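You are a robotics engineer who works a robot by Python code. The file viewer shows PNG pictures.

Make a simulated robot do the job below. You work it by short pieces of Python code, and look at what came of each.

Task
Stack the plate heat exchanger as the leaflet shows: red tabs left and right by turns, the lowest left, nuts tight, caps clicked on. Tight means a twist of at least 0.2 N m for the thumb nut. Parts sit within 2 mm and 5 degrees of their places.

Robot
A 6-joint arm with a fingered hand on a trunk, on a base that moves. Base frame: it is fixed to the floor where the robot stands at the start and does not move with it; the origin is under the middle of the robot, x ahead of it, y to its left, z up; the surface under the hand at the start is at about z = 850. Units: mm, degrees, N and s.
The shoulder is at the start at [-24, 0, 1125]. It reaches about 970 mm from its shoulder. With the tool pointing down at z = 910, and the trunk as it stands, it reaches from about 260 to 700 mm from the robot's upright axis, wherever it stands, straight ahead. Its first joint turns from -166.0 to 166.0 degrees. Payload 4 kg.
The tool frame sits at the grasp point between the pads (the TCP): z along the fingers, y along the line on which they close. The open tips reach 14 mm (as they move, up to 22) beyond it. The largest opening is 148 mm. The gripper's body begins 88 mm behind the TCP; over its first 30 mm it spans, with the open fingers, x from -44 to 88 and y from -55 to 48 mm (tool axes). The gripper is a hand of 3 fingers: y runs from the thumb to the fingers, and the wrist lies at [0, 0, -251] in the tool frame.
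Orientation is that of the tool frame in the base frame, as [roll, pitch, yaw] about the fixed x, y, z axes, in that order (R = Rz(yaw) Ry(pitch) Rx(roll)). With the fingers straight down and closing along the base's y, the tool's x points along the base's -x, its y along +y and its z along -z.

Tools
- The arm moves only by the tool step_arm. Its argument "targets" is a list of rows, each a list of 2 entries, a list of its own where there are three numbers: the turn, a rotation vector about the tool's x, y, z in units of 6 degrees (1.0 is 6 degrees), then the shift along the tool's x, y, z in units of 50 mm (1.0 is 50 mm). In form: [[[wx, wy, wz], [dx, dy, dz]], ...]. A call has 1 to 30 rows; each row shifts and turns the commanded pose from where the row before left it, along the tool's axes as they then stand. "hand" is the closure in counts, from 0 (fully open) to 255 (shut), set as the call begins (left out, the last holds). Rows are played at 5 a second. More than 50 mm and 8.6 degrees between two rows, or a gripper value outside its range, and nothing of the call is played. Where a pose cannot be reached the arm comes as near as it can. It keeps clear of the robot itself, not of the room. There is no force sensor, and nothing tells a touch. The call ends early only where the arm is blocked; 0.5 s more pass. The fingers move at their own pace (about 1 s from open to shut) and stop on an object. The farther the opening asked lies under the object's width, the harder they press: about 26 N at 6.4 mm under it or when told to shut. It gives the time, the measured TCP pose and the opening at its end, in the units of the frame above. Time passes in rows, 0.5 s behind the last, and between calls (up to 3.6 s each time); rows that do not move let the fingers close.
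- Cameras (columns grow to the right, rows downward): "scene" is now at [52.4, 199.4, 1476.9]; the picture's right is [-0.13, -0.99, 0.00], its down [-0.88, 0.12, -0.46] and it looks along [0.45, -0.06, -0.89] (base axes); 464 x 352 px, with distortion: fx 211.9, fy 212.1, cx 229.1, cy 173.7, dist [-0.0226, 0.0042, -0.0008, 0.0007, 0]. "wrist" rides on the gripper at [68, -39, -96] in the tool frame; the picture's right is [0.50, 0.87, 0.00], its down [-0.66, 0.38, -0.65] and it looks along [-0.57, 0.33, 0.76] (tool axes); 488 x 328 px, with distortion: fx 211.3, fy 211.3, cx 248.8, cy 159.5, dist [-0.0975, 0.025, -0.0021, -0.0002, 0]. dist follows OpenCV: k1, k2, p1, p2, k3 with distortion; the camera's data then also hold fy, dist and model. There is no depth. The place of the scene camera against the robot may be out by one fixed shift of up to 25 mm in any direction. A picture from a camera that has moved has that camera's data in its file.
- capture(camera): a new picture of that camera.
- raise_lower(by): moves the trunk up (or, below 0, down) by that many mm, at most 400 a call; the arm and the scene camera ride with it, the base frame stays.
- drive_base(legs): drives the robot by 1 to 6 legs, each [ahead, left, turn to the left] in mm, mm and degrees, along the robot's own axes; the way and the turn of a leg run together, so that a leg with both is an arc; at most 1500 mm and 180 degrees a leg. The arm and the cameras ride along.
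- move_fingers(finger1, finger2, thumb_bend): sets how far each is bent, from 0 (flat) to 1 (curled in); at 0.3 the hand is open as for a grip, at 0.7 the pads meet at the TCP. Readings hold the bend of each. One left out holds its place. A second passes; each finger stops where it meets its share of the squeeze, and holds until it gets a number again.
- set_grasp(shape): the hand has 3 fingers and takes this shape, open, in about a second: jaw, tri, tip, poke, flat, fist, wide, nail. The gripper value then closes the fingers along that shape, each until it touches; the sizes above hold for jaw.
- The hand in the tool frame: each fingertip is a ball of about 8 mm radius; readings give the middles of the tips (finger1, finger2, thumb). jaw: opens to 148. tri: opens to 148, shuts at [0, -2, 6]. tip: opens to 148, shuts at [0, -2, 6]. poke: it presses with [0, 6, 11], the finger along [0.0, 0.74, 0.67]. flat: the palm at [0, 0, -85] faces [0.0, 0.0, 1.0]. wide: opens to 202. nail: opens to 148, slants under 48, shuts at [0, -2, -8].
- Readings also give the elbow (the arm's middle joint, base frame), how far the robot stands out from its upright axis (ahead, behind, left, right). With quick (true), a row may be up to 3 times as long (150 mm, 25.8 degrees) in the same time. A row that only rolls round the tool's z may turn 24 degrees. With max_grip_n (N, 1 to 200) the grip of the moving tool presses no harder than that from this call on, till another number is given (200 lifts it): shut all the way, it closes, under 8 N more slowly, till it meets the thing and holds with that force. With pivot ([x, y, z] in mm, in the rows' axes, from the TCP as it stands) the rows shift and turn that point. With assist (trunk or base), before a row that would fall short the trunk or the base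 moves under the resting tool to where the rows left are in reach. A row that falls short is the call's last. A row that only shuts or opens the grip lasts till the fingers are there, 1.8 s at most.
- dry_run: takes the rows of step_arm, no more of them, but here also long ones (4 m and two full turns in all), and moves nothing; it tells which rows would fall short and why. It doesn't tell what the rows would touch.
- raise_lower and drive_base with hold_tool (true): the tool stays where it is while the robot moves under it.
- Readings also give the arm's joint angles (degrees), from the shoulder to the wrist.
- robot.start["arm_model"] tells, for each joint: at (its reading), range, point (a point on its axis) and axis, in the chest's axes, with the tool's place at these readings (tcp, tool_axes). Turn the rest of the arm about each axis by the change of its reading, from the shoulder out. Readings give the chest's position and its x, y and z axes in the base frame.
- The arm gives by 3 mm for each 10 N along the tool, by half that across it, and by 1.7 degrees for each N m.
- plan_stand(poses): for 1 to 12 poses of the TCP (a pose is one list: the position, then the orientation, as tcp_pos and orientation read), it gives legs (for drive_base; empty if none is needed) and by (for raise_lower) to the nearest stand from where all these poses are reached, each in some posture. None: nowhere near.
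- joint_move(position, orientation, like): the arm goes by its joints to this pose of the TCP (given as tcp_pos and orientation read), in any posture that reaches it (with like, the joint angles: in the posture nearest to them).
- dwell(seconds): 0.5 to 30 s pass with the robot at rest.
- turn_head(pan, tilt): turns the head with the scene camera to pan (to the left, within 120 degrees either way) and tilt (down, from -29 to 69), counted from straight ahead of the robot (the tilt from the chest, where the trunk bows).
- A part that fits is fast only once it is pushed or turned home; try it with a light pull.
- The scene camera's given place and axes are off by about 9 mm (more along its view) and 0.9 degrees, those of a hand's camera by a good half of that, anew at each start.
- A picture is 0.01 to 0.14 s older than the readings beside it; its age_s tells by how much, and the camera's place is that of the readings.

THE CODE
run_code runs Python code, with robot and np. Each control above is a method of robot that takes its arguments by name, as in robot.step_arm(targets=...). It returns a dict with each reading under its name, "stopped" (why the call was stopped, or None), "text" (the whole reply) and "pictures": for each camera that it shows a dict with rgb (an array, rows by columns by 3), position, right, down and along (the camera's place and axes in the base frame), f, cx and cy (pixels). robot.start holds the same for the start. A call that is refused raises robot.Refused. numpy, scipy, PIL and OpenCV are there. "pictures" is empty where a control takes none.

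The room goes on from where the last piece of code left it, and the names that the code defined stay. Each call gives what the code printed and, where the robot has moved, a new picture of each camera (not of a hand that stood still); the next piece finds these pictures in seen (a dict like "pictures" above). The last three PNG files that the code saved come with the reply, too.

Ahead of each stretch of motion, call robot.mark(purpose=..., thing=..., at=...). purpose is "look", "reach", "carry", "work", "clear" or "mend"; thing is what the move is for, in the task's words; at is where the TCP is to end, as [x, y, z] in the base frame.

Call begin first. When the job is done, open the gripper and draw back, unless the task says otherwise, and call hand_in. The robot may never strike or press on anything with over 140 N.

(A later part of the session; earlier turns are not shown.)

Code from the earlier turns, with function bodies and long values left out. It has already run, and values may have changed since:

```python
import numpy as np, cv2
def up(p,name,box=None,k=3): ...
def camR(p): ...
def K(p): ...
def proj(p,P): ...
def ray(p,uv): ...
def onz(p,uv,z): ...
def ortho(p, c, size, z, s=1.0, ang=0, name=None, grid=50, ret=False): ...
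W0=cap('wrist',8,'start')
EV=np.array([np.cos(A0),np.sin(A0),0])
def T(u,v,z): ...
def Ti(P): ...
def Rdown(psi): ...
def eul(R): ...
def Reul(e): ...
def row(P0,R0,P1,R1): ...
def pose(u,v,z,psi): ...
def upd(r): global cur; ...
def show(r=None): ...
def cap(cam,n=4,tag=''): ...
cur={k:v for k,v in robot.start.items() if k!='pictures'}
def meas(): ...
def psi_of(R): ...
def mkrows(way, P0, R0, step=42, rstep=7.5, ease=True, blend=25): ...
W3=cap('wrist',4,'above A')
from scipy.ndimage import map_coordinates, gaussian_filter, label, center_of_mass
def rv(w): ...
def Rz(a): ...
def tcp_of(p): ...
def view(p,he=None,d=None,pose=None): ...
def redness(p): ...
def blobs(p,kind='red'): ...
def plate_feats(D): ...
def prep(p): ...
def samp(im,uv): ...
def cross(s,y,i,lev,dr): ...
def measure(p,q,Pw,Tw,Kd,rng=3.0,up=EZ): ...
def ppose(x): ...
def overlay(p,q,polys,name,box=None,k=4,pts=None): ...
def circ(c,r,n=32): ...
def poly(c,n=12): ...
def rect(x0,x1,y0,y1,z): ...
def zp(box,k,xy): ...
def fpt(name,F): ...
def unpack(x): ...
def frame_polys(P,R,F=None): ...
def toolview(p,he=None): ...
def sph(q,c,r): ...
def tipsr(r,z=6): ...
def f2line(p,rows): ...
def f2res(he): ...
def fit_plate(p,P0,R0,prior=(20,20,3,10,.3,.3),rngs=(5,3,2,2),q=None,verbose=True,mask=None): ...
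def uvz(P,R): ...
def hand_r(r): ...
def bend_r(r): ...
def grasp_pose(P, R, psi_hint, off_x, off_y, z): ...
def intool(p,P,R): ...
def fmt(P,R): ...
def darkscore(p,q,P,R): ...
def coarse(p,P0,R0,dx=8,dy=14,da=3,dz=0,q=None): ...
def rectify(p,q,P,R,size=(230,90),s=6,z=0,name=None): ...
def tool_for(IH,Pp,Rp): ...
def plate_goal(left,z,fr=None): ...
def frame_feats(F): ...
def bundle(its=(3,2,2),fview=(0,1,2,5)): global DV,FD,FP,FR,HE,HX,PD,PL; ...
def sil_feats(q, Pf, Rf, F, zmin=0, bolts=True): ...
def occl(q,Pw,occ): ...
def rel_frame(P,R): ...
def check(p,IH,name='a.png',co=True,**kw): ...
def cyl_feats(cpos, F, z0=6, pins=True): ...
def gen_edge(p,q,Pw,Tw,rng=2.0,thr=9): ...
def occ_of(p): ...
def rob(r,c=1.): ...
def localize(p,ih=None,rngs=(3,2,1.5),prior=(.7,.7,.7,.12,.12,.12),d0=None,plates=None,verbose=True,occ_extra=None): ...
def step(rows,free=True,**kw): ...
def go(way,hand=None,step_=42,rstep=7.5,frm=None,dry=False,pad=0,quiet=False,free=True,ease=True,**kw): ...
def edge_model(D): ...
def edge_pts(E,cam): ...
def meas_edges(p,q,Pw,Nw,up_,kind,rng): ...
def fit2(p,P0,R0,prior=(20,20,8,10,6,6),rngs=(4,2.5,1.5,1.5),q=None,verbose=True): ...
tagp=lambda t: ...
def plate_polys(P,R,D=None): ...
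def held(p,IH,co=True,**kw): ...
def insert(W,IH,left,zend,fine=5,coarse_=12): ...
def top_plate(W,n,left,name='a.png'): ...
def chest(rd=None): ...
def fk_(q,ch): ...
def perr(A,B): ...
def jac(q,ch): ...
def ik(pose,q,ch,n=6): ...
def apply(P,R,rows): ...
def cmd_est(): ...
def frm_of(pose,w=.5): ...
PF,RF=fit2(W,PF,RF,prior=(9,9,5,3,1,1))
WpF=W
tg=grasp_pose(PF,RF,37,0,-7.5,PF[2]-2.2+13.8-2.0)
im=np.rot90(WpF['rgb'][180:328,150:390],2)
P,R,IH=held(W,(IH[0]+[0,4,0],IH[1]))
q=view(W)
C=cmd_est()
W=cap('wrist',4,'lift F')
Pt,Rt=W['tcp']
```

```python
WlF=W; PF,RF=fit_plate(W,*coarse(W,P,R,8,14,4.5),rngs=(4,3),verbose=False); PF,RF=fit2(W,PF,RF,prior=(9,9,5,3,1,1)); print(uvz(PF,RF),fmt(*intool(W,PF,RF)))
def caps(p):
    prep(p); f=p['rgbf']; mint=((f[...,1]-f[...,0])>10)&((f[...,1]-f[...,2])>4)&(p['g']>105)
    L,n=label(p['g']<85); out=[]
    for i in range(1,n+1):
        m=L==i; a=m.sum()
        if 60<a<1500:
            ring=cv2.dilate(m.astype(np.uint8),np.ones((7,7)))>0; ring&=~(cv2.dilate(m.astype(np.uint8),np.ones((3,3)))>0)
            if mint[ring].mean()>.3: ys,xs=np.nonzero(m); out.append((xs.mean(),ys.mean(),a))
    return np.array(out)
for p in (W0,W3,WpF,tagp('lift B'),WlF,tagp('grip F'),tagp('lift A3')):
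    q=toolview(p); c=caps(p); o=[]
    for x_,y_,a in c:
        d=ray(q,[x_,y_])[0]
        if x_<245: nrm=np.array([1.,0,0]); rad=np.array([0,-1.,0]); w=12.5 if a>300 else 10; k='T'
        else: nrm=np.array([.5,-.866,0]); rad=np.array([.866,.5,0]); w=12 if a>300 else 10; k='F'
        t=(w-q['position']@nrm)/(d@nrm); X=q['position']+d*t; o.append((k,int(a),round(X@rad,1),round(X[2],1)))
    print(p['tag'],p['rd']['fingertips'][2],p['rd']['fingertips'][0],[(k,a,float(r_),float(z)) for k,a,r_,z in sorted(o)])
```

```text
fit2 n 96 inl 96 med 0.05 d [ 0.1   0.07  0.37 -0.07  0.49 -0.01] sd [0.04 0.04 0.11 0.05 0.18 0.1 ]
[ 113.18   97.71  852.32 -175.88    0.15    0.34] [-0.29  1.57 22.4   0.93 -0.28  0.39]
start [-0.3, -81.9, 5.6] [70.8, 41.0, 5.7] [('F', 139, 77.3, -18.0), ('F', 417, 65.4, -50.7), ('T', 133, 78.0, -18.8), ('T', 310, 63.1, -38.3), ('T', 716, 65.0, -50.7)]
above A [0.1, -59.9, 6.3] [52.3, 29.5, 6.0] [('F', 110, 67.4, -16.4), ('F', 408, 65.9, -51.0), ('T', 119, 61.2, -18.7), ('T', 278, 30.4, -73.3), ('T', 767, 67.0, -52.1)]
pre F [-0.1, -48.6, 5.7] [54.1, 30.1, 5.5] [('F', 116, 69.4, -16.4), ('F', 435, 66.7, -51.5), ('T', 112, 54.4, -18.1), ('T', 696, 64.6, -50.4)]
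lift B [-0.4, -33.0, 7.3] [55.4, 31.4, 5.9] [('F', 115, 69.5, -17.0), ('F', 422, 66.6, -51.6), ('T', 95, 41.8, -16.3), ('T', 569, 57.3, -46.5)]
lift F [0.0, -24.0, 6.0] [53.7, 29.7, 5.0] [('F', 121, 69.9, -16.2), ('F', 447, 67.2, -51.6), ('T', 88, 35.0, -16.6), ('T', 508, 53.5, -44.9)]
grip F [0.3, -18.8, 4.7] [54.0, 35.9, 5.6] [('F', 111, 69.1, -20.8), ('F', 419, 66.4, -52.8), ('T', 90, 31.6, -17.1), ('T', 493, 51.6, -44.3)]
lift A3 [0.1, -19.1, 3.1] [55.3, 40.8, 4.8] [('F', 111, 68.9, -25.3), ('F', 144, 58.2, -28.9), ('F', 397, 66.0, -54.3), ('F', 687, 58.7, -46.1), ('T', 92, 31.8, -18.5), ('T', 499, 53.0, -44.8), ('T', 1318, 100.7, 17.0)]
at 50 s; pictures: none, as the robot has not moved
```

```python
C=cmd_est()
robot.mark(purpose='mend',thing='third plate',at=list(C[0]+[0,0,6]))
go((C[0]+[0,0,6],C[1]),frm=C,hand=172,pad=3,step=3)
W=cap('wrist',4,'nail48'); Wn=W
r=upd(robot.move_fingers(finger1=0.41,finger2=0.41)); show()
W=cap('wrist',4,'nail48+f')
up(Wn,'a.png',k=3); up(W,'b.png',k=3)
def links(p):
    q=toolview(p); o=[]
    for x_,y_,a in caps(p):
        d=ray(q,[x_,y_])[0]
        if x_<245: nrm=np.array([1.,0,0]); rad=np.array([0,-1.,0]); w=12.5 if a>300 else 10; k='T'
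        else: nrm=np.array([.5,-.866,0]); rad=np.array([.866,.5,0]); w=12 if a>300 else 10; k='F'
        t=(w-q['position']@nrm)/(d@nrm); X=q['position']+d*t; o.append((k,int(a),float(round(X@rad,1)),float(round(X[2],1))))
    print(p['tag'],sorted(o))
links(Wn);links(W)
```

```text
t 51.9 stopped None tcp [566.1, 167.2, 880.2] uvz [114.1  96.9 880.2] ori [179.8, -0.1, 132.1] w 46.8 nail bend [0.64, 0.64, 0.5] 
 tips [[24.2, 13.5, -8.7], [-23.6, 13.6, -8.7], [0.6, -29.3, -8.0]] 
 q [21.7, 40.7, 0.0, 87.2, 4.3, 45.1, -30.3] base [32.5, 31.8, 36.5] chest [-13.6, 1.7, 1130.0]
 err uvz [ 0.41  0.66 -1.52] rot [-0.   -0.18  0.14]
t 53.2 stopped None tcp [566.1, 167.2, 880.1] uvz [114.1  96.9 880.1] ori [179.8, -0.1, 132.1] w 56.4 fingers bend [0.49, 0.49, 0.42] 
 tips [[41.7, 23.6, 1.5], [-42.2, 23.7, 1.9], [-1.1, -31.5, -7.3]] 
 q [21.7, 40.7, 0.0, 87.2, 4.3, 45.1, -30.3] base [32.5, 31.8, 36.5] chest [-13.6, 1.7, 1130.0]
nail48 [('F', 106, 50.7, -18.9), ('F', 392, 64.3, -50.1), ('T', 111, 51.4, -18.8), ('T', 691, 64.2, -50.1)]
nail48+f [('F', 114, 61.4, -17.4), ('F', 430, 66.5, -51.5), ('T', 126, 49.7, -23.6), ('T', 784, 67.1, -52.2)]
at 53 s; pictures: scene, wrist, a.png, b.png
```

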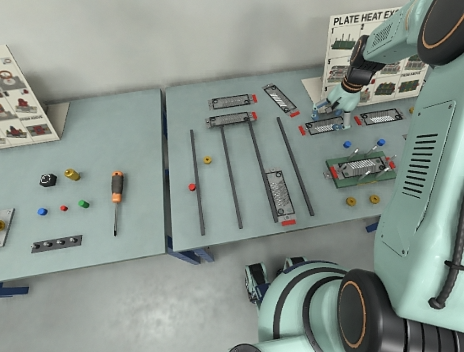

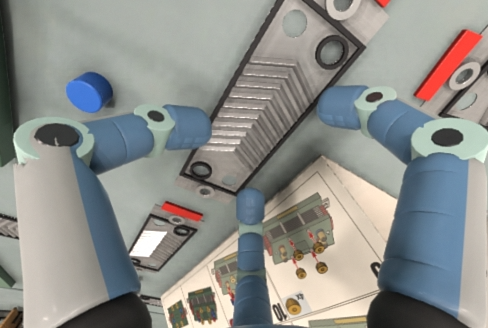

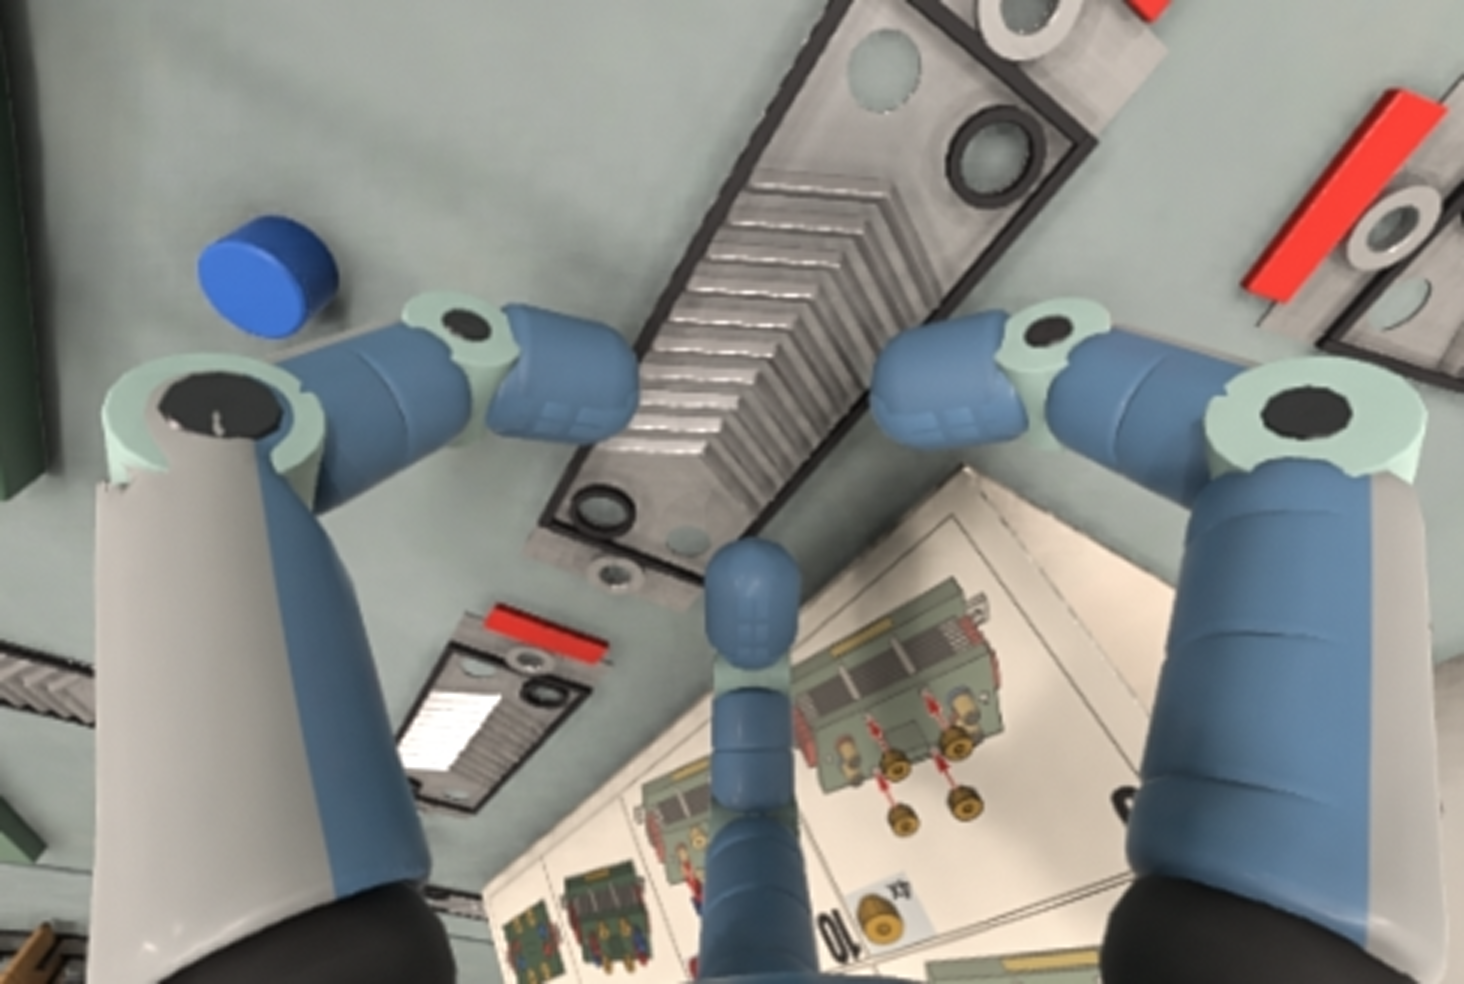

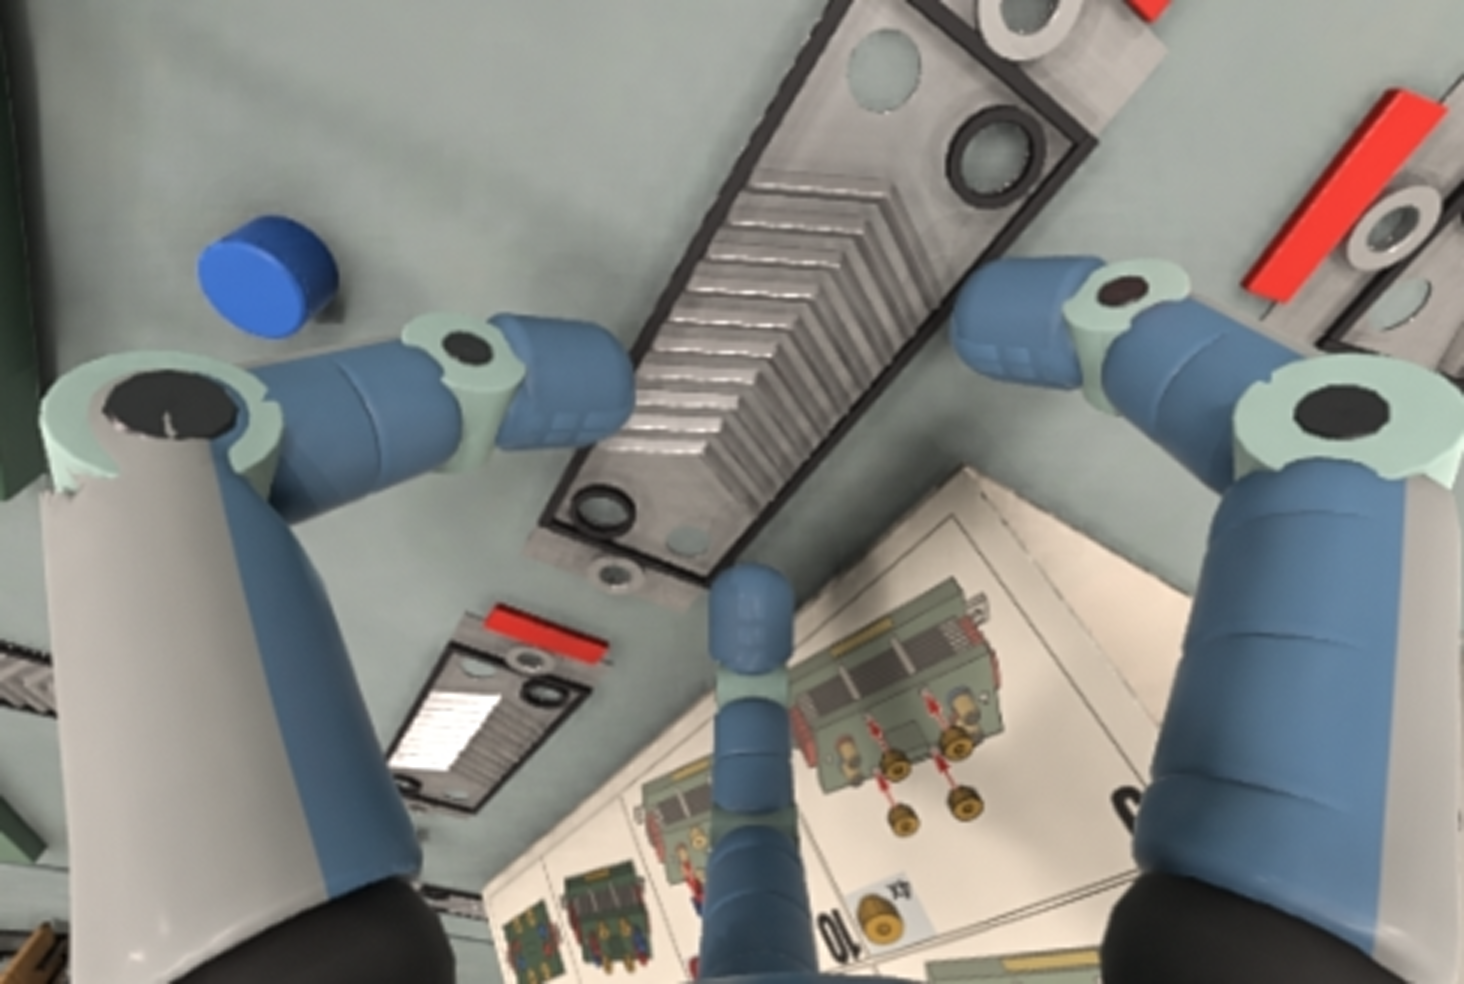

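```python
r=upd(robot.dwell(seconds=0.5)); show()
W=cap('wrist',4,'nail48+f2'); links(W)
```

```text
t 53.7 stopped None tcp [566.1, 167.2, 880.2] uvz [114.1  96.9 880.2] ori [179.8, -0.1, 132.1] w 63.7 fingers bend [0.44, 0.44, 0.42] 
 tips [[49.3, 28.8, 5.4], [-49.2, 28.6, 4.8], [0.0, -31.4, -8.1]] 
 q [21.7, 40.7, 0.0, 87.2, 4.3, 45.1, -30.3] base [32.5, 31.8, 36.5] chest [-13.6, 1.7, 1130.0]
nail48+f2 [('F', 113, 65.6, -17.0), ('F', 425, 66.3, -51.5), ('T', 134, 46.5, -27.1), ('T', 800, 67.8, -52.7)]
at 54 s; pictures: scene, wrist
```

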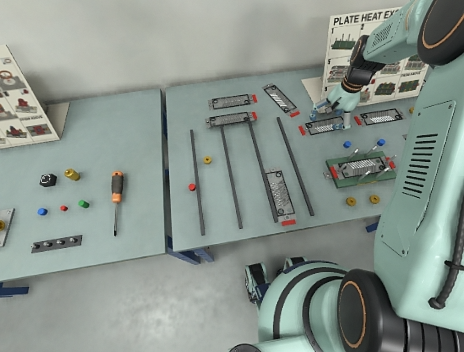

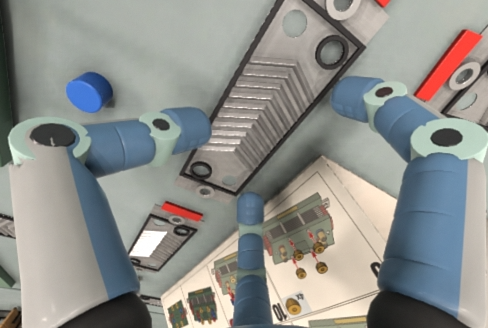

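```python
r=upd(robot.move_fingers(finger1=0.42,finger2=0.42,thumb_bend=0.50)); show()
W=cap('wrist',4,'pre F2'); view(W); PF,RF=fit2(W,PF,RF,prior=(9,9,5,3,1,1)); print(uvz(PF,RF),fmt(*intool(W,PF,RF)))
tg=grasp_pose(PF,RF,37,0,-6.5,PF[2]-2.2+13.8-2.0)
robot.mark(purpose='mend',thing='third plate',at=list(tg[0]))
go([(tg[0]+[0,0,9],tg[1]),tg],frm=W['tcp'],step=7,free=False,max_grip_n=16)
W=cap('wrist',4,'touch F2'); P,R,IH=held(W,intool(W,PF,RF) if view(W) else None,co=False); print('cmd z',cmd_est()[0][2])
```

```text
t 54.9 stopped None tcp [566.1, 167.2, 880.1] uvz [114.1  96.9 880.1] ori [179.8, -0.1, 132.1] w 76.1 fingers bend [0.42, 0.42, 0.5] 
 tips [[51.3, 30.1, 6.1], [-52.9, 30.1, 5.7], [-0.1, -43.9, 5.9]] 
 q [21.7, 40.7, 0.0, 87.2, 4.3, 45.1, -30.3] base [32.5, 31.8, 36.5] chest [-13.6, 1.7, 1130.0]
fit2 n 109 inl 109 med 0.06 d [-0.84 -0.97  0.23 -0.01 -0.09 -0.07] sd [0.04 0.04 0.12 0.05 0.19 0.11]
[ 113.94   98.74  852.56 -175.89    0.06    0.26] [ 0.57  2.01 28.34  0.95 -0.23  0.38]
t 56.3 stopped None tcp [571.2, 172.6, 864.3] uvz [112.9 104.3 864.3] ori [179.6, 0.0, 131.1] w 76.3 fingers bend [0.42, 0.42, 0.5] 
 tips [[51.3, 30.1, 6.1], [-52.0, 28.5, 5.5], [-0.2, -45.0, 6.0]] 
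 q [21.1, 43.2, 0.0, 85.3, 4.2, 44.2, -28.8] base [32.4, 31.8, 36.5] chest [-14.0, 1.5, 1130.0]
 err uvz [-0.6  -0.96  2.14] rot [ 0.26 -0.3  -0.01]
fit2 n 101 inl 101 med 0.05 d [-0.02  1.4   0.52 -0.05 -0.01 -0.02] sd [0.04 0.03 0.09 0.04 0.18 0.08]
in hand [-0.51 -7.25 11.66  0.07 -0.45  0.24] world [ 114.06   97.35  853.08 -175.94    0.05    0.24]
cmd z 862.7933066192575
at 56 s; pictures: scene, wrist
```

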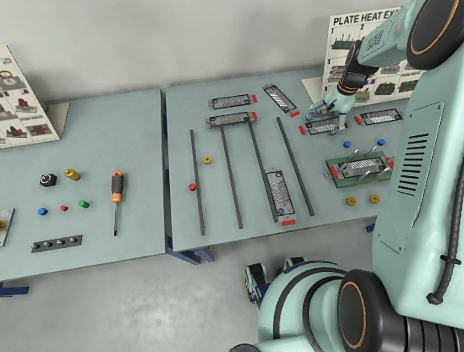

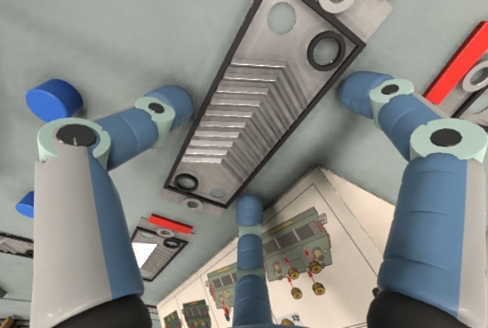

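```python
r=upd(robot.move_fingers(thumb_bend=0.72)); show()
W=cap('wrist',4,'grip F2'); P,R,IH=held(W,(IH[0]+[0,8,0],IH[1])); links(W)
q=view(W); Pt,Rt=W['tcp']
overlay(W,q,plate_polys(P,R)+[sph(q,Pt+Rt@c,6.6) for c in cur['fingertips']],'a.png',box=(110,20,420,240),k=4.8,pts=W['m'])
```

```text
t 57.2 stopped None tcp [571.5, 173.0, 866.4] uvz [112.7 104.7 866.4] ori [-179.4, -0.1, 131.2] w 71.8 fingers bend [0.42, 0.42, 0.56] 
 tips [[51.3, 30.1, 6.1], [-51.3, 29.9, 6.2], [-0.3, -40.1, 8.1]] 
 q [20.9, 43.6, 0.0, 84.2, 3.4, 45.9, -28.1] base [32.5, 31.8, 36.5] chest [-14.1, 1.5, 1130.0]
fit2 n 97 inl 97 med 0.06 d [ 0.08  0.02  0.44 -0.07  0.88 -0.02] sd [0.04 0.03 0.09 0.04 0.19 0.09]
in hand [-0.37 -6.52 13.31  0.12  0.52  0.31] world [ 113.5    97.88  852.6  -175.9     0.14    0.23]
grip F2 [('F', 119, 67.4, -16.7), ('F', 420, 66.1, -51.2), ('T', 99, 46.1, -15.9), ('T', 592, 59.0, -47.2)]
at 57 s; pictures: scene, wrist, a.png
```

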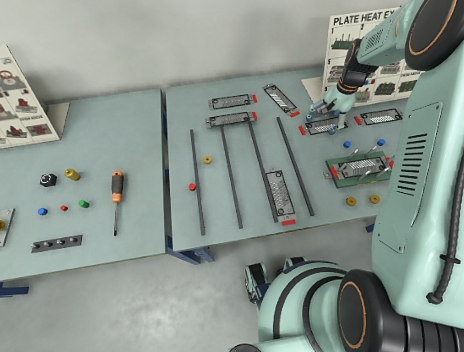

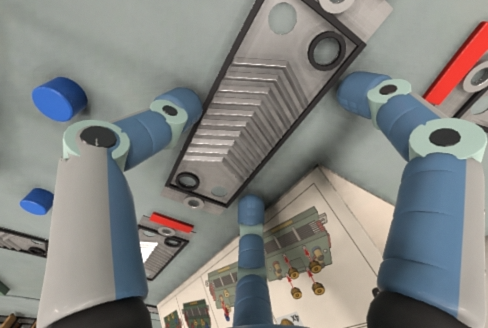

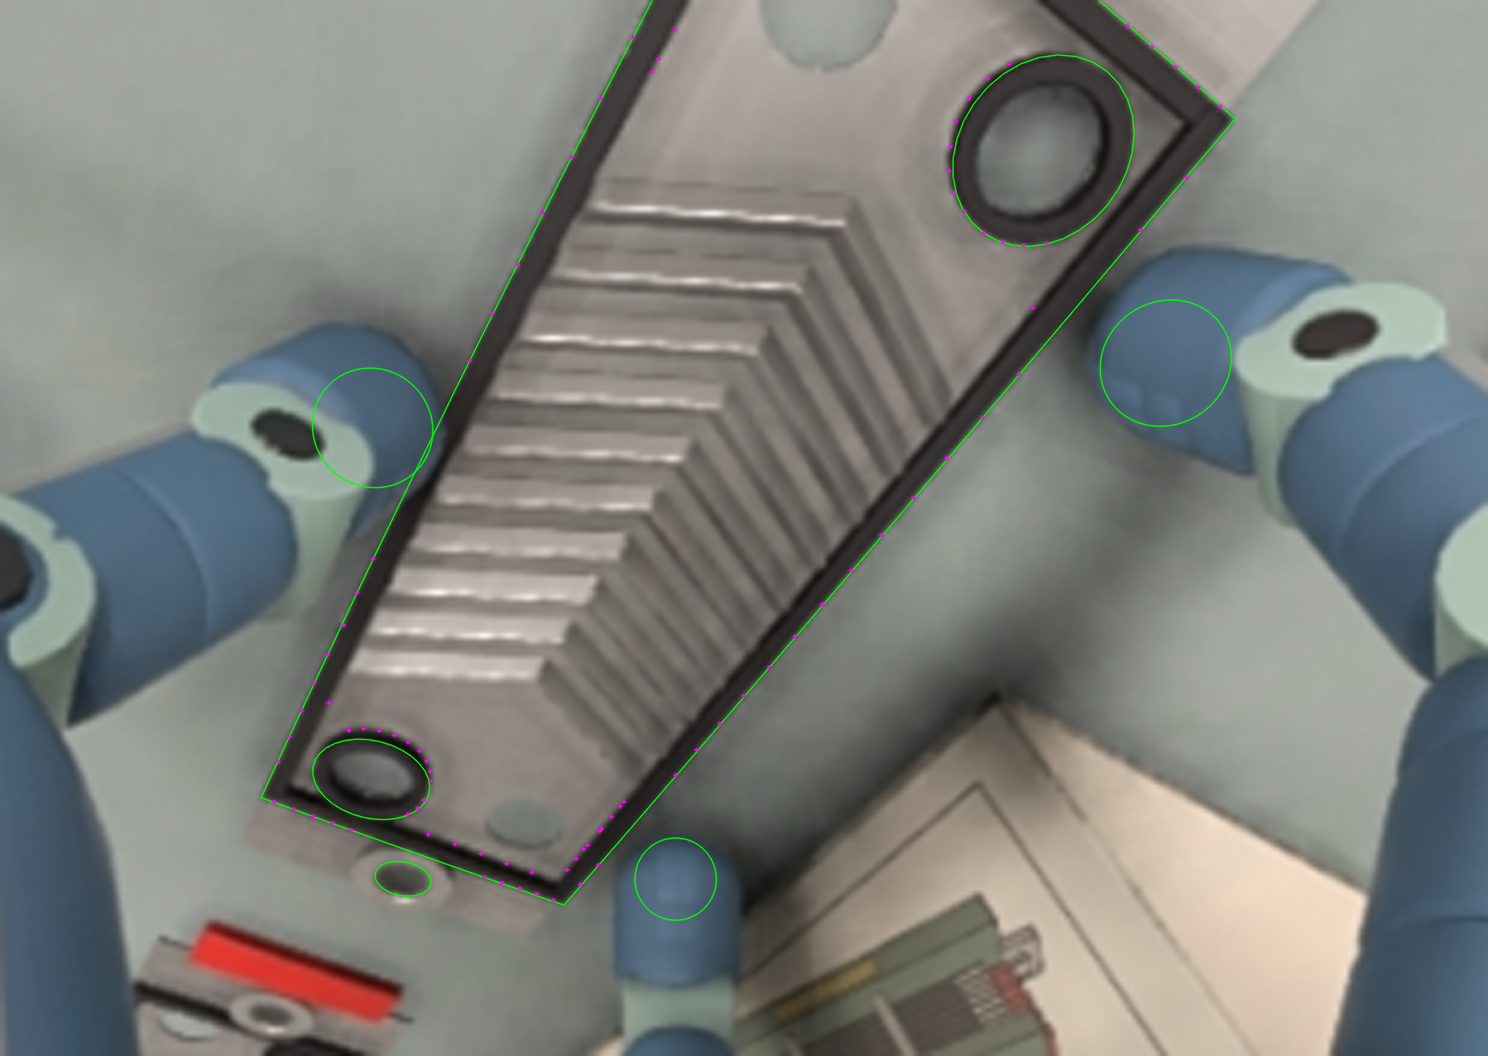

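```python
C=cmd_est()
go((C[0]+[0,0,2.8],C[1]),frm=C,step=3,ease=False,pad=2,free=False)
W=cap('wrist',4,'grip F3'); P,R,IH=held(W,(IH[0]+[0,4,0],IH[1])); links(W)
```

```text
t 57.9 stopped None tcp [571.4, 173.0, 866.8] uvz [112.7 104.7 866.8] ori [-179.5, -0.2, 131.2] w 71.8 fingers bend [0.42, 0.42, 0.56] 
 tips [[51.3, 30.1, 6.1], [-51.3, 29.9, 6.2], [-0.3, -40.1, 8.1]] 
 q [21.0, 43.3, 0.0, 84.5, 3.6, 45.5, -28.3] base [32.5, 31.8, 36.5] chest [-13.8, 1.6, 1130.0]
 err uvz [ 0.24 -0.19  1.21] rot [-0.19  0.36  0.18]
fit2 n 100 inl 100 med 0.06 d [ 0.11  0.04  0.47 -0.07  0.81 -0.02] sd [0.04 0.03 0.09 0.04 0.19 0.09]
in hand [-0.39 -6.49 13.62  0.13  0.33  0.34] world [ 113.35   98.05  853.57 -175.92    0.18    0.17]
grip F3 [('F', 111, 67.5, -16.5), ('F', 414, 66.1, -51.2), ('T', 98, 46.1, -15.8), ('T', 575, 58.9, -47.1)]
at 58 s; pictures: scene, wrist
```

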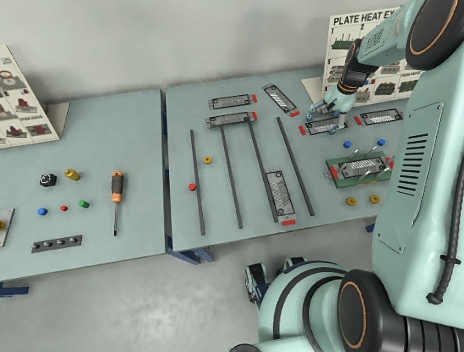

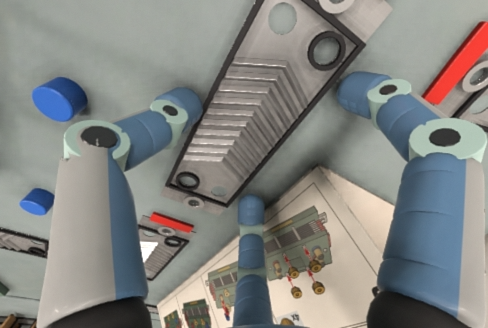

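```python
r=upd(robot.move_fingers(thumb_bend=0.72)); show()
W=cap('wrist',4,'grip F4'); P,R,IH=held(W,(IH[0]+[0,6,0],IH[1])); links(W)
q=view(W); Pt,Rt=W['tcp']
overlay(W,q,plate_polys(P,R)+[sph(q,Pt+Rt@c,8) for c in cur['fingertips']],'a.png',box=(110,20,420,240),k=4.8,pts=W['m'])
```

```text
t 58.8 stopped None tcp [571.7, 172.3, 867.6] uvz [113.4 104.5 867.6] ori [-179.3, -0.1, 131.2] w 67.9 fingers bend [0.42, 0.42, 0.6] 
 tips [[51.3, 30.1, 6.1], [-51.3, 29.9, 6.2], [-0.3, -35.3, 10.2]] 
 q [21.0, 43.3, 0.0, 84.4, 3.5, 46.0, -28.2] base [32.5, 31.8, 36.5] chest [-14.3, 1.3, 1130.0]
fit2 n 98 inl 98 med 0.06 d [ 0.12  0.02  0.52 -0.02  0.83 -0.08] sd [0.04 0.03 0.1  0.04 0.19 0.1 ]
in hand [-0.4  -2.2  15.24 -0.    0.61  0.32] world [ 113.36  101.48  852.48 -175.75    0.09    0.2 ]
grip F4 [('F', 118, 67.4, -16.6), ('F', 420, 66.1, -51.2), ('T', 86, 41.4, -14.0), ('T', 530, 54.6, -45.3)]
at 59 s; pictures: scene, wrist, a.png
```

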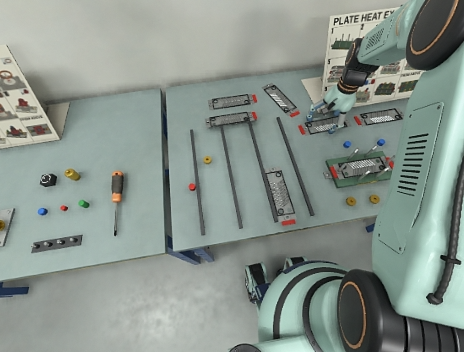

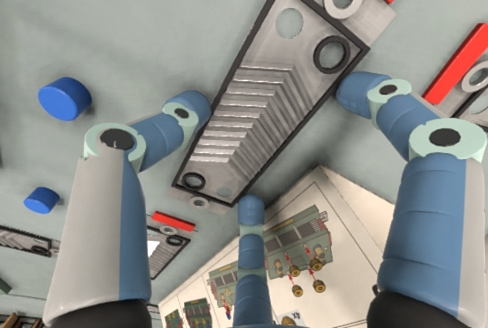

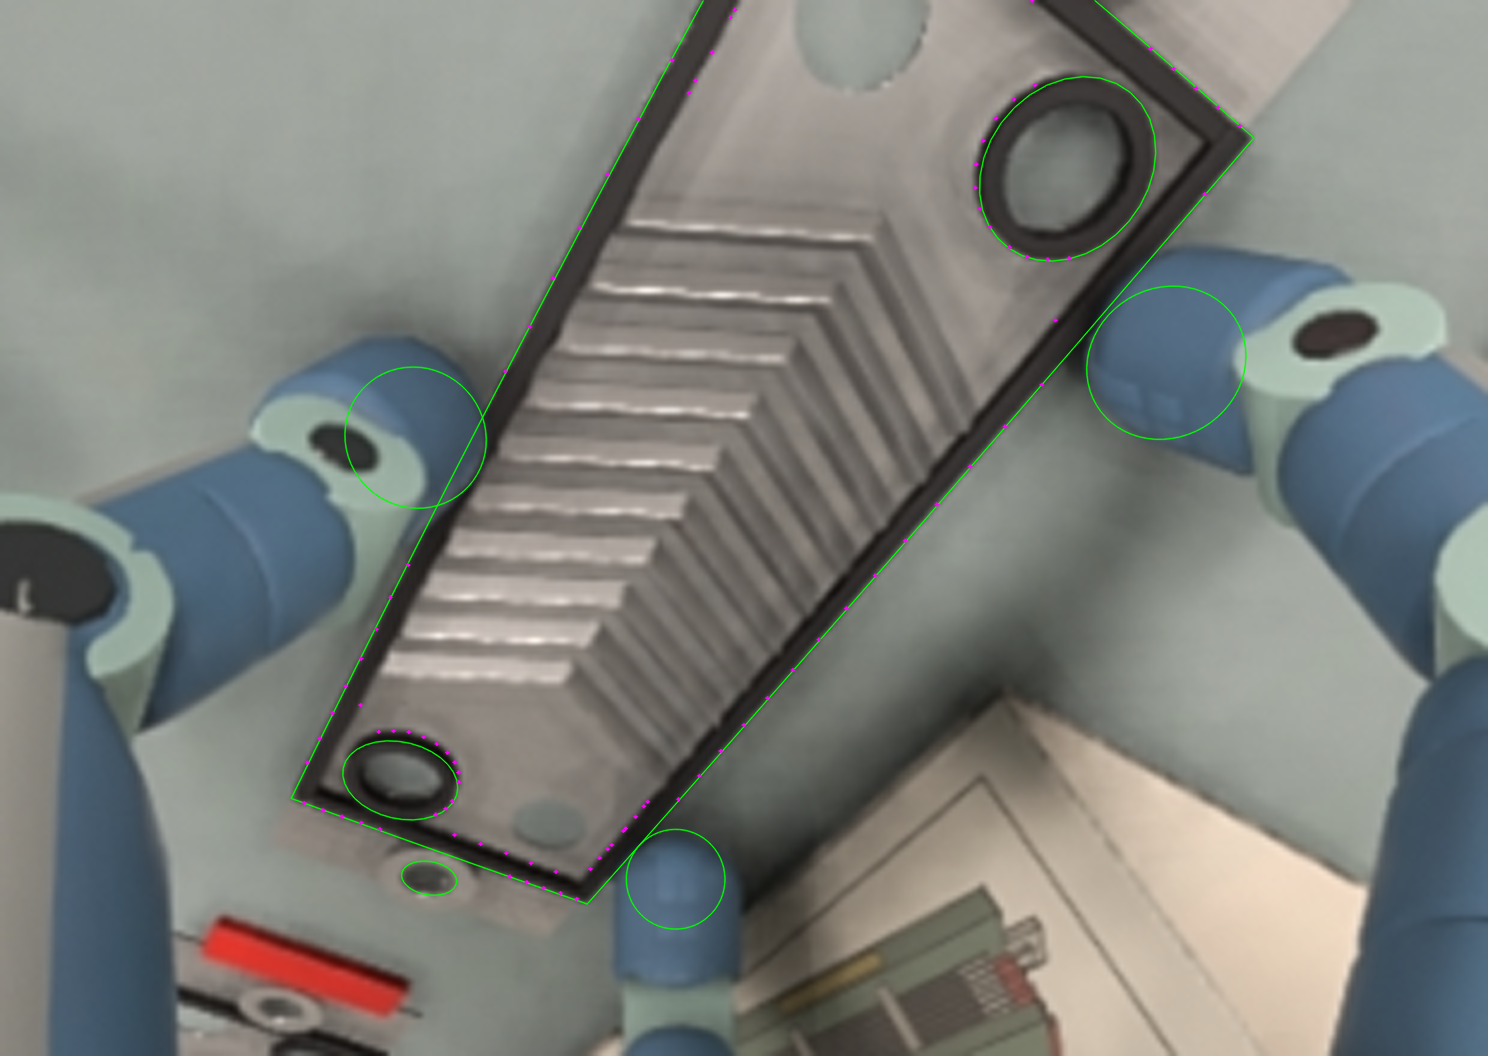

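```python
r=upd(robot.move_fingers(thumb_bend=0.50)); show()
C=cmd_est()
go((C[0]+3.5*EV+[0,0,-0.3],C[1]),frm=C,step=3,ease=False,free=False,max_grip_n=24)
W=cap('wrist',4,'touch F5'); P,R,IH=held(W,(IH[0]+[0,-3,-2],IH[1]))
```

```text
t 60.1 stopped None tcp [571.8, 172.7, 864.4] uvz [113.2 104.8 864.4] ori [-179.8, -0.1, 131.2] w 90.1 fingers bend [0.42, 0.42, 0.42] 
 tips [[51.3, 30.1, 6.1], [-52.0, 30.4, 6.1], [0.0, -61.8, 7.8]] 
 q [21.0, 43.3, 0.0, 84.8, 3.9, 45.0, -28.5] base [32.5, 31.8, 36.5] chest [-13.7, 1.6, 1130.0]
t 61.0 stopped None tcp [574.3, 175.6, 866.5] uvz [112.3 108.5 866.5] ori [-179.7, -0.2, 131.2] w 76.3 fingers bend [0.42, 0.42, 0.52] 
 tips [[51.3, 30.1, 6.1], [-52.0, 30.4, 6.1], [-0.3, -45.7, 8.1]] 
 q [20.9, 43.8, 0.0, 83.8, 3.8, 45.8, -28.2] base [32.5, 31.8, 36.5] chest [-13.7, 1.6, 1130.0]
 err uvz [-0.09  0.19  1.21] rot [-0.06  0.21  0.18]
fit2 n 104 inl 104 med 0.06 d [ 0.13  0.05  0.53 -0.06  0.76 -0.06] sd [0.04 0.03 0.09 0.04 0.18 0.08]
in hand [-0.1  -7.3  12.91  0.02  0.27  0.39] world [ 112.9   101.06  852.97 -175.84    0.05    0.2 ]
at 61 s; pictures: scene, wrist
```

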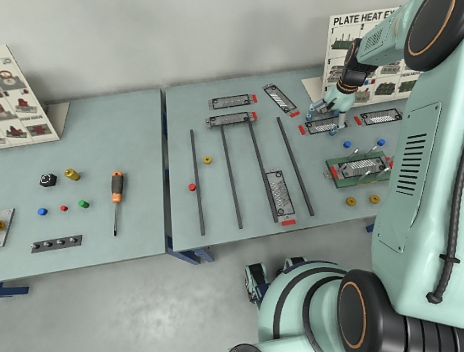

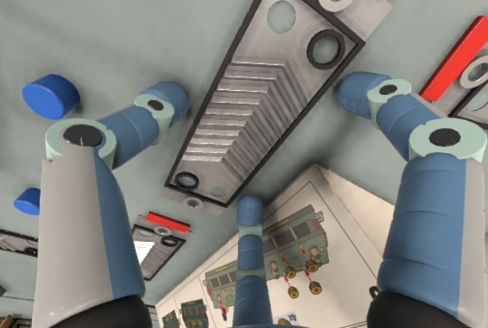

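```python
r=upd(robot.move_fingers(thumb_bend=0.67)); show()
W=cap('wrist',4,'grip F6'); view(W); Pt,Rt=W['tcp']
P,R=coarse(W,Pt+Rt@(IH[0]+[0,8,0]),Rt@IH[1],4,14,1.5,3); P,R,IH=held(W,intool(W,P,R)); links(W)
q=view(W)
overlay(W,q,plate_polys(P,R)+[sph(q,Pt+Rt@c,8) for c in cur['fingertips']],'a.png',box=(110,20,420,240),k=4.8,pts=W['m'])
```

```text
t 62.2 stopped None tcp [573.3, 175.1, 865.6] uvz [112.1 107.4 865.6] ori [-179.7, -0.1, 131.2] w 65.4 fingers bend [0.42, 0.42, 0.6] 
 tips [[51.9, 29.4, 6.0], [-52.0, 30.4, 6.1], [0.0, -30.8, 8.5]] 
 q [20.9, 43.7, 0.0, 83.9, 3.8, 45.8, -28.3] base [32.5, 31.8, 36.5] chest [-14.0, 1.5, 1130.0]
fit2 n 89 inl 89 med 0.06 d [ 0.18  0.03  0.44 -0.07  0.55 -0.01] sd [0.04 0.04 0.1  0.04 0.18 0.1 ]
in hand [-0.17  0.06 13.84 -0.04  0.24  0.4 ] world [ 112.68  107.42  852.41 -175.78    0.12    0.28]
grip F6 [('F', 117, 68.0, -17.3), ('F', 430, 66.6, -51.7), ('T', 93, 39.2, -15.5), ('T', 527, 55.0, -45.5)]
at 62 s; pictures: scene, wrist, a.png
```

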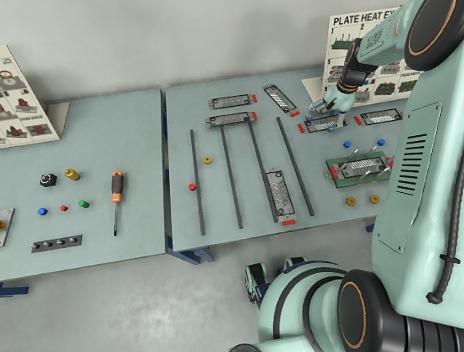

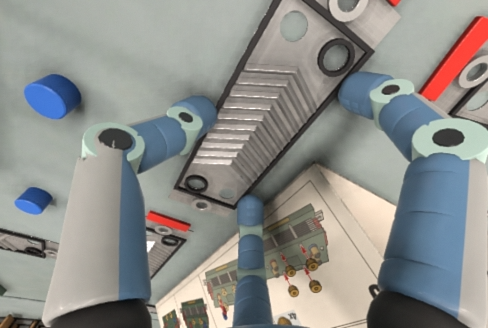

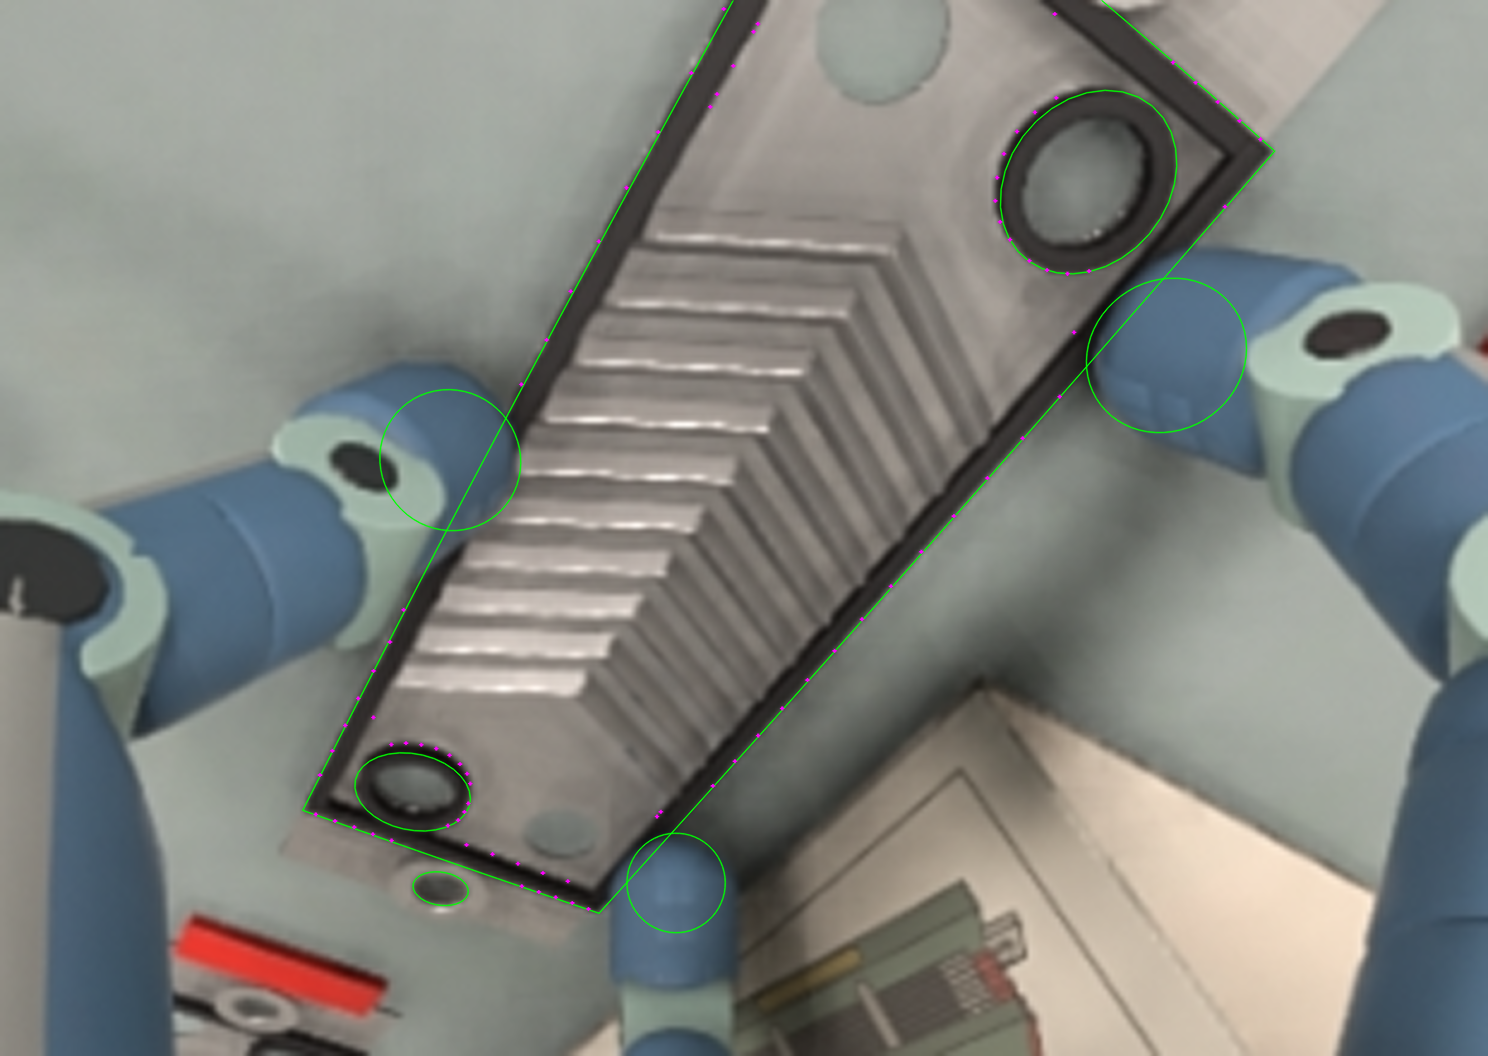

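```python
C=cmd_est()
go((C[0]+[0,0,-2.2],C[1]),frm=C,step=3,ease=False,free=False)
r=upd(robot.move_fingers(thumb_bend=0.70)); show()
W=cap('wrist',4,'grip F7'); view(W); Pt,Rt=W['tcp']
P,R=coarse(W,Pt+Rt@(IH[0]+[0,4,0]),Rt@IH[1],4,14,1.5,3); P,R,IH=held(W,intool(W,P,R)); links(W)
q=view(W)
overlay(W,q,plate_polys(P,R)+[sph(q,Pt+Rt@c,8) for c in cur['fingertips']],'a.png',box=(110,20,420,240),k=4.8,pts=W['m'])
```

```text
t 62.9 stopped None tcp [573.3, 175.1, 865.3] uvz [112.1 107.4 865.3] ori [-179.7, 0.0, 131.3] w 65.5 fingers bend [0.42, 0.42, 0.6] 
 tips [[50.9, 30.1, 6.5], [-52.0, 30.4, 6.1], [0.0, -30.8, 8.5]] 
 q [20.8, 43.8, 0.0, 83.7, 3.6, 45.8, -28.2] base [32.4, 31.8, 36.5] chest [-14.3, 1.4, 1130.1]
 err uvz [-0.3  -0.91  2.21] rot [-0.21  0.08  0.28]
t 63.8 stopped None tcp [575.2, 176.8, 868.8] uvz [111.9 110.  868.8] ori [-179.5, 0.0, 131.3] w 62.9 fingers bend [0.42, 0.42, 0.65] 
 tips [[52.2, 29.9, 6.0], [-52.0, 30.4, 6.1], [0.7, -28.0, 10.3]] 
 q [20.8, 43.7, 0.0, 83.2, 3.4, 46.6, -28.0] base [32.5, 31.9, 36.5] chest [-14.5, 1.6, 1130.0]
fit2 n 85 inl 85 med 0.06 d [ 0.13  0.02  0.42 -0.08  0.86  0.02] sd [0.04 0.04 0.1  0.04 0.2  0.1 ]
in hand [-0.22  0.5  15.64  0.1   2.64  0.17] world [ 112.37  109.41  853.7  -175.84   -2.14    0.19]
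grip F7 [('F', 115, 67.8, -17.6), ('F', 426, 66.4, -51.7), ('T', 81, 34.8, -12.9), ('T', 470, 49.3, -43.7)]
at 64 s; pictures: scene, wrist, a.png
```

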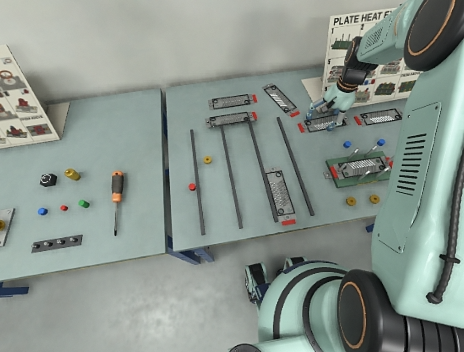

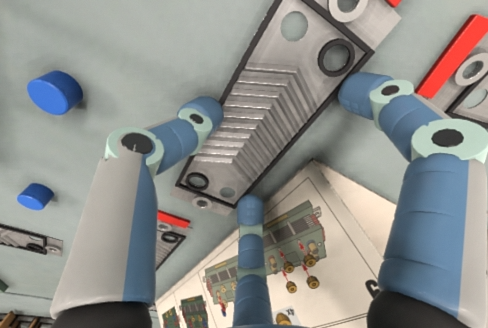

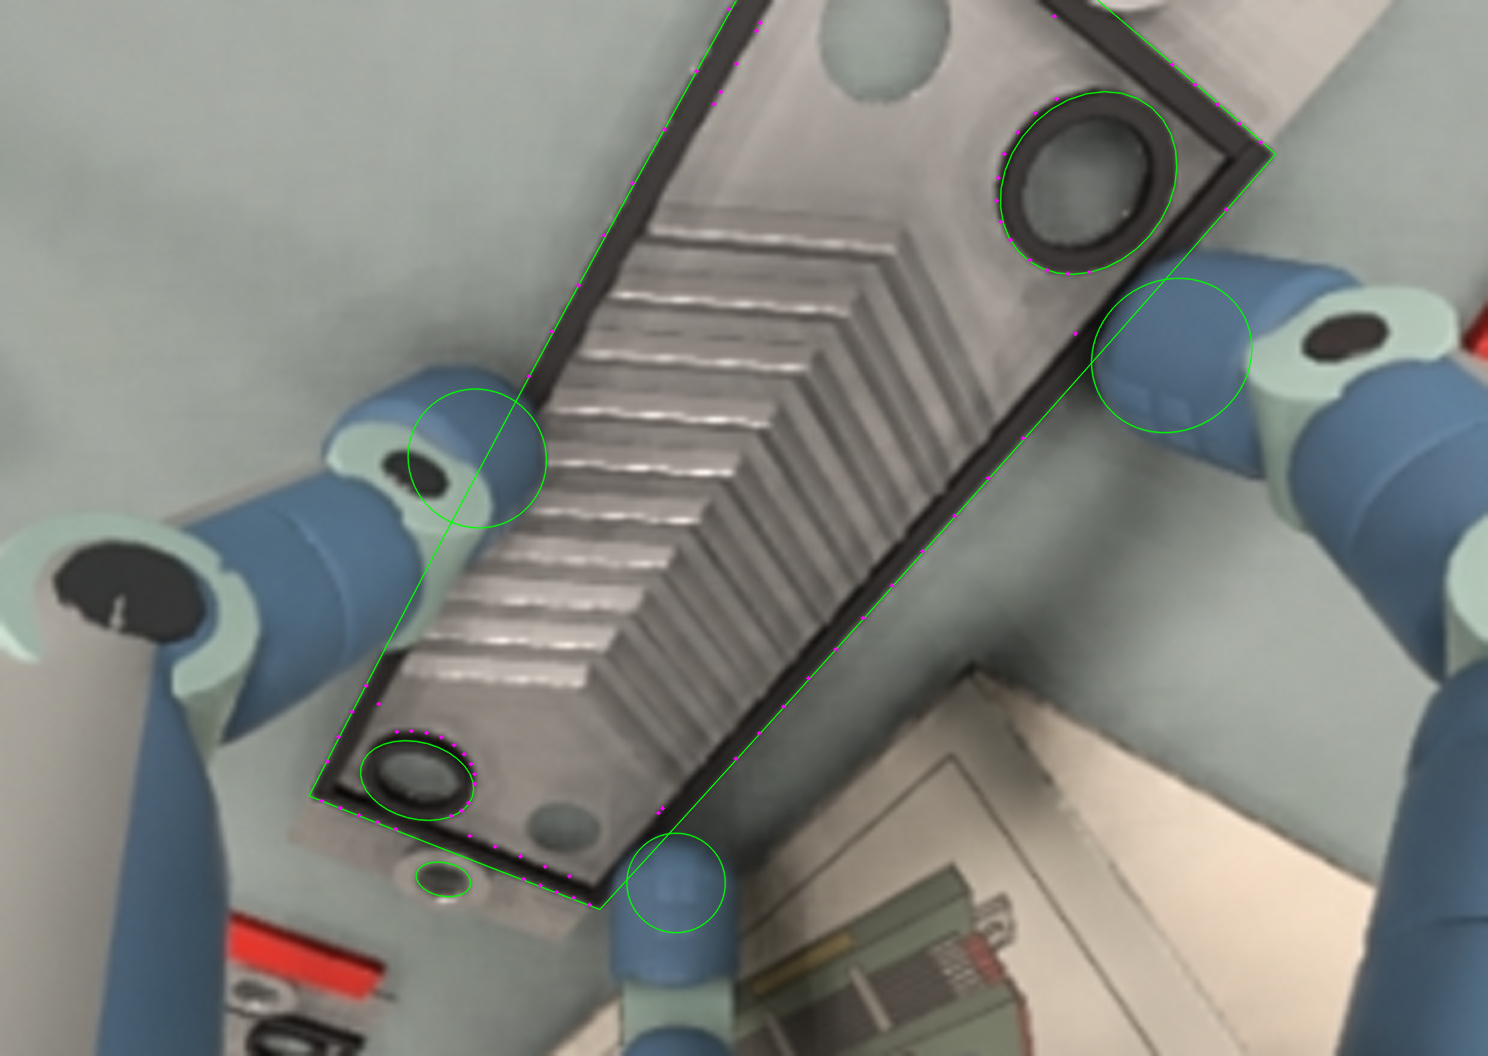

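```python
C=cmd_est(); Pold,Rold=P,R
robot.mark(purpose='carry',thing='third plate',at=list(T(154,-98,885)))
go((C[0]+[0,0,18],C[1]),frm=C,step=3,ease=False)
W=cap('wrist',4,'lift F2'); view(W); Pt,Rt=W['tcp']
```

```text
t 65.5 stopped None tcp [574.2, 175.8, 880.7] uvz [112.1 108.6 880.7] ori [-180.0, -0.2, 131.2] w 55.2 fingers bend [0.42, 0.42, 0.69] 
 tips [[52.2, 29.9, 6.0], [-52.0, 30.4, 6.1], [-0.2, -17.2, 9.6]] 
 q [20.9, 42.2, 0.0, 83.8, 3.8, 47.1, -28.3] base [32.5, 31.8, 36.5] chest [-14.1, 1.0, 1129.6]
 err uvz [-0.31  0.23 -0.39] rot [ 0.14 -0.02  0.18]
at 65 s; pictures: scene, wrist
```

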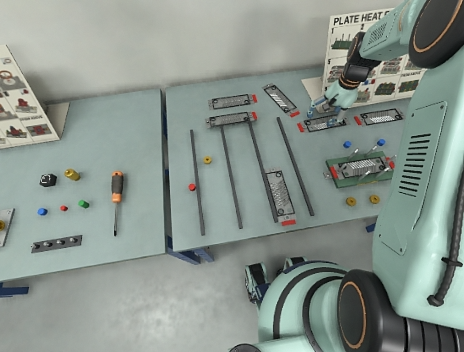

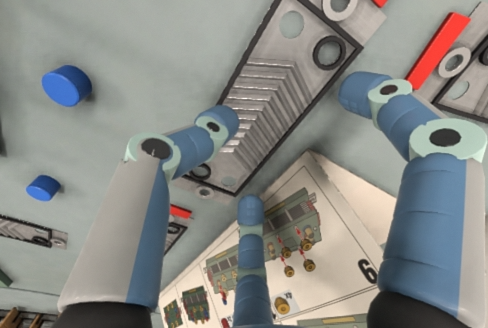

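```python
WlF2=W; PF,RF=fit_plate(W,*coarse(W,T(112.4,110,852.6),RF,8,14,4.5),rngs=(4,3),verbose=False); PF,RF=fit2(W,PF,RF,prior=(9,9,5,3,1,1)); print(uvz(PF,RF),fmt(*intool(W,PF,RF))); links(W)
ortho(view(W),T(130,110,0),(320,200),851,4.5,37,'a.png',20)
for t in('nail48','grip F','lift A3'): up(tagp(t),t.replace(' ','')+'.png',box=(140,70,400,220),k=6)
```

```text
fit2 n 93 inl 92 med 0.06 d [ 0.13  0.07  0.26 -0.15  0.2   0.09] sd [0.04 0.05 0.13 0.06 0.24 0.12]
[ 112.58  110.31  853.48 -176.33    0.01    0.26] [-0.55  1.39 28.25  0.54  0.09  0.4 ]
lift F2 [('F', 115, 67.5, -16.8), ('F', 417, 66.1, -51.3), ('T', 76, 26.6, -13.1), ('T', 420, 43.6, -42.7)]
at 65 s; pictures: nail48.png, gripF.png, liftA3.png
```

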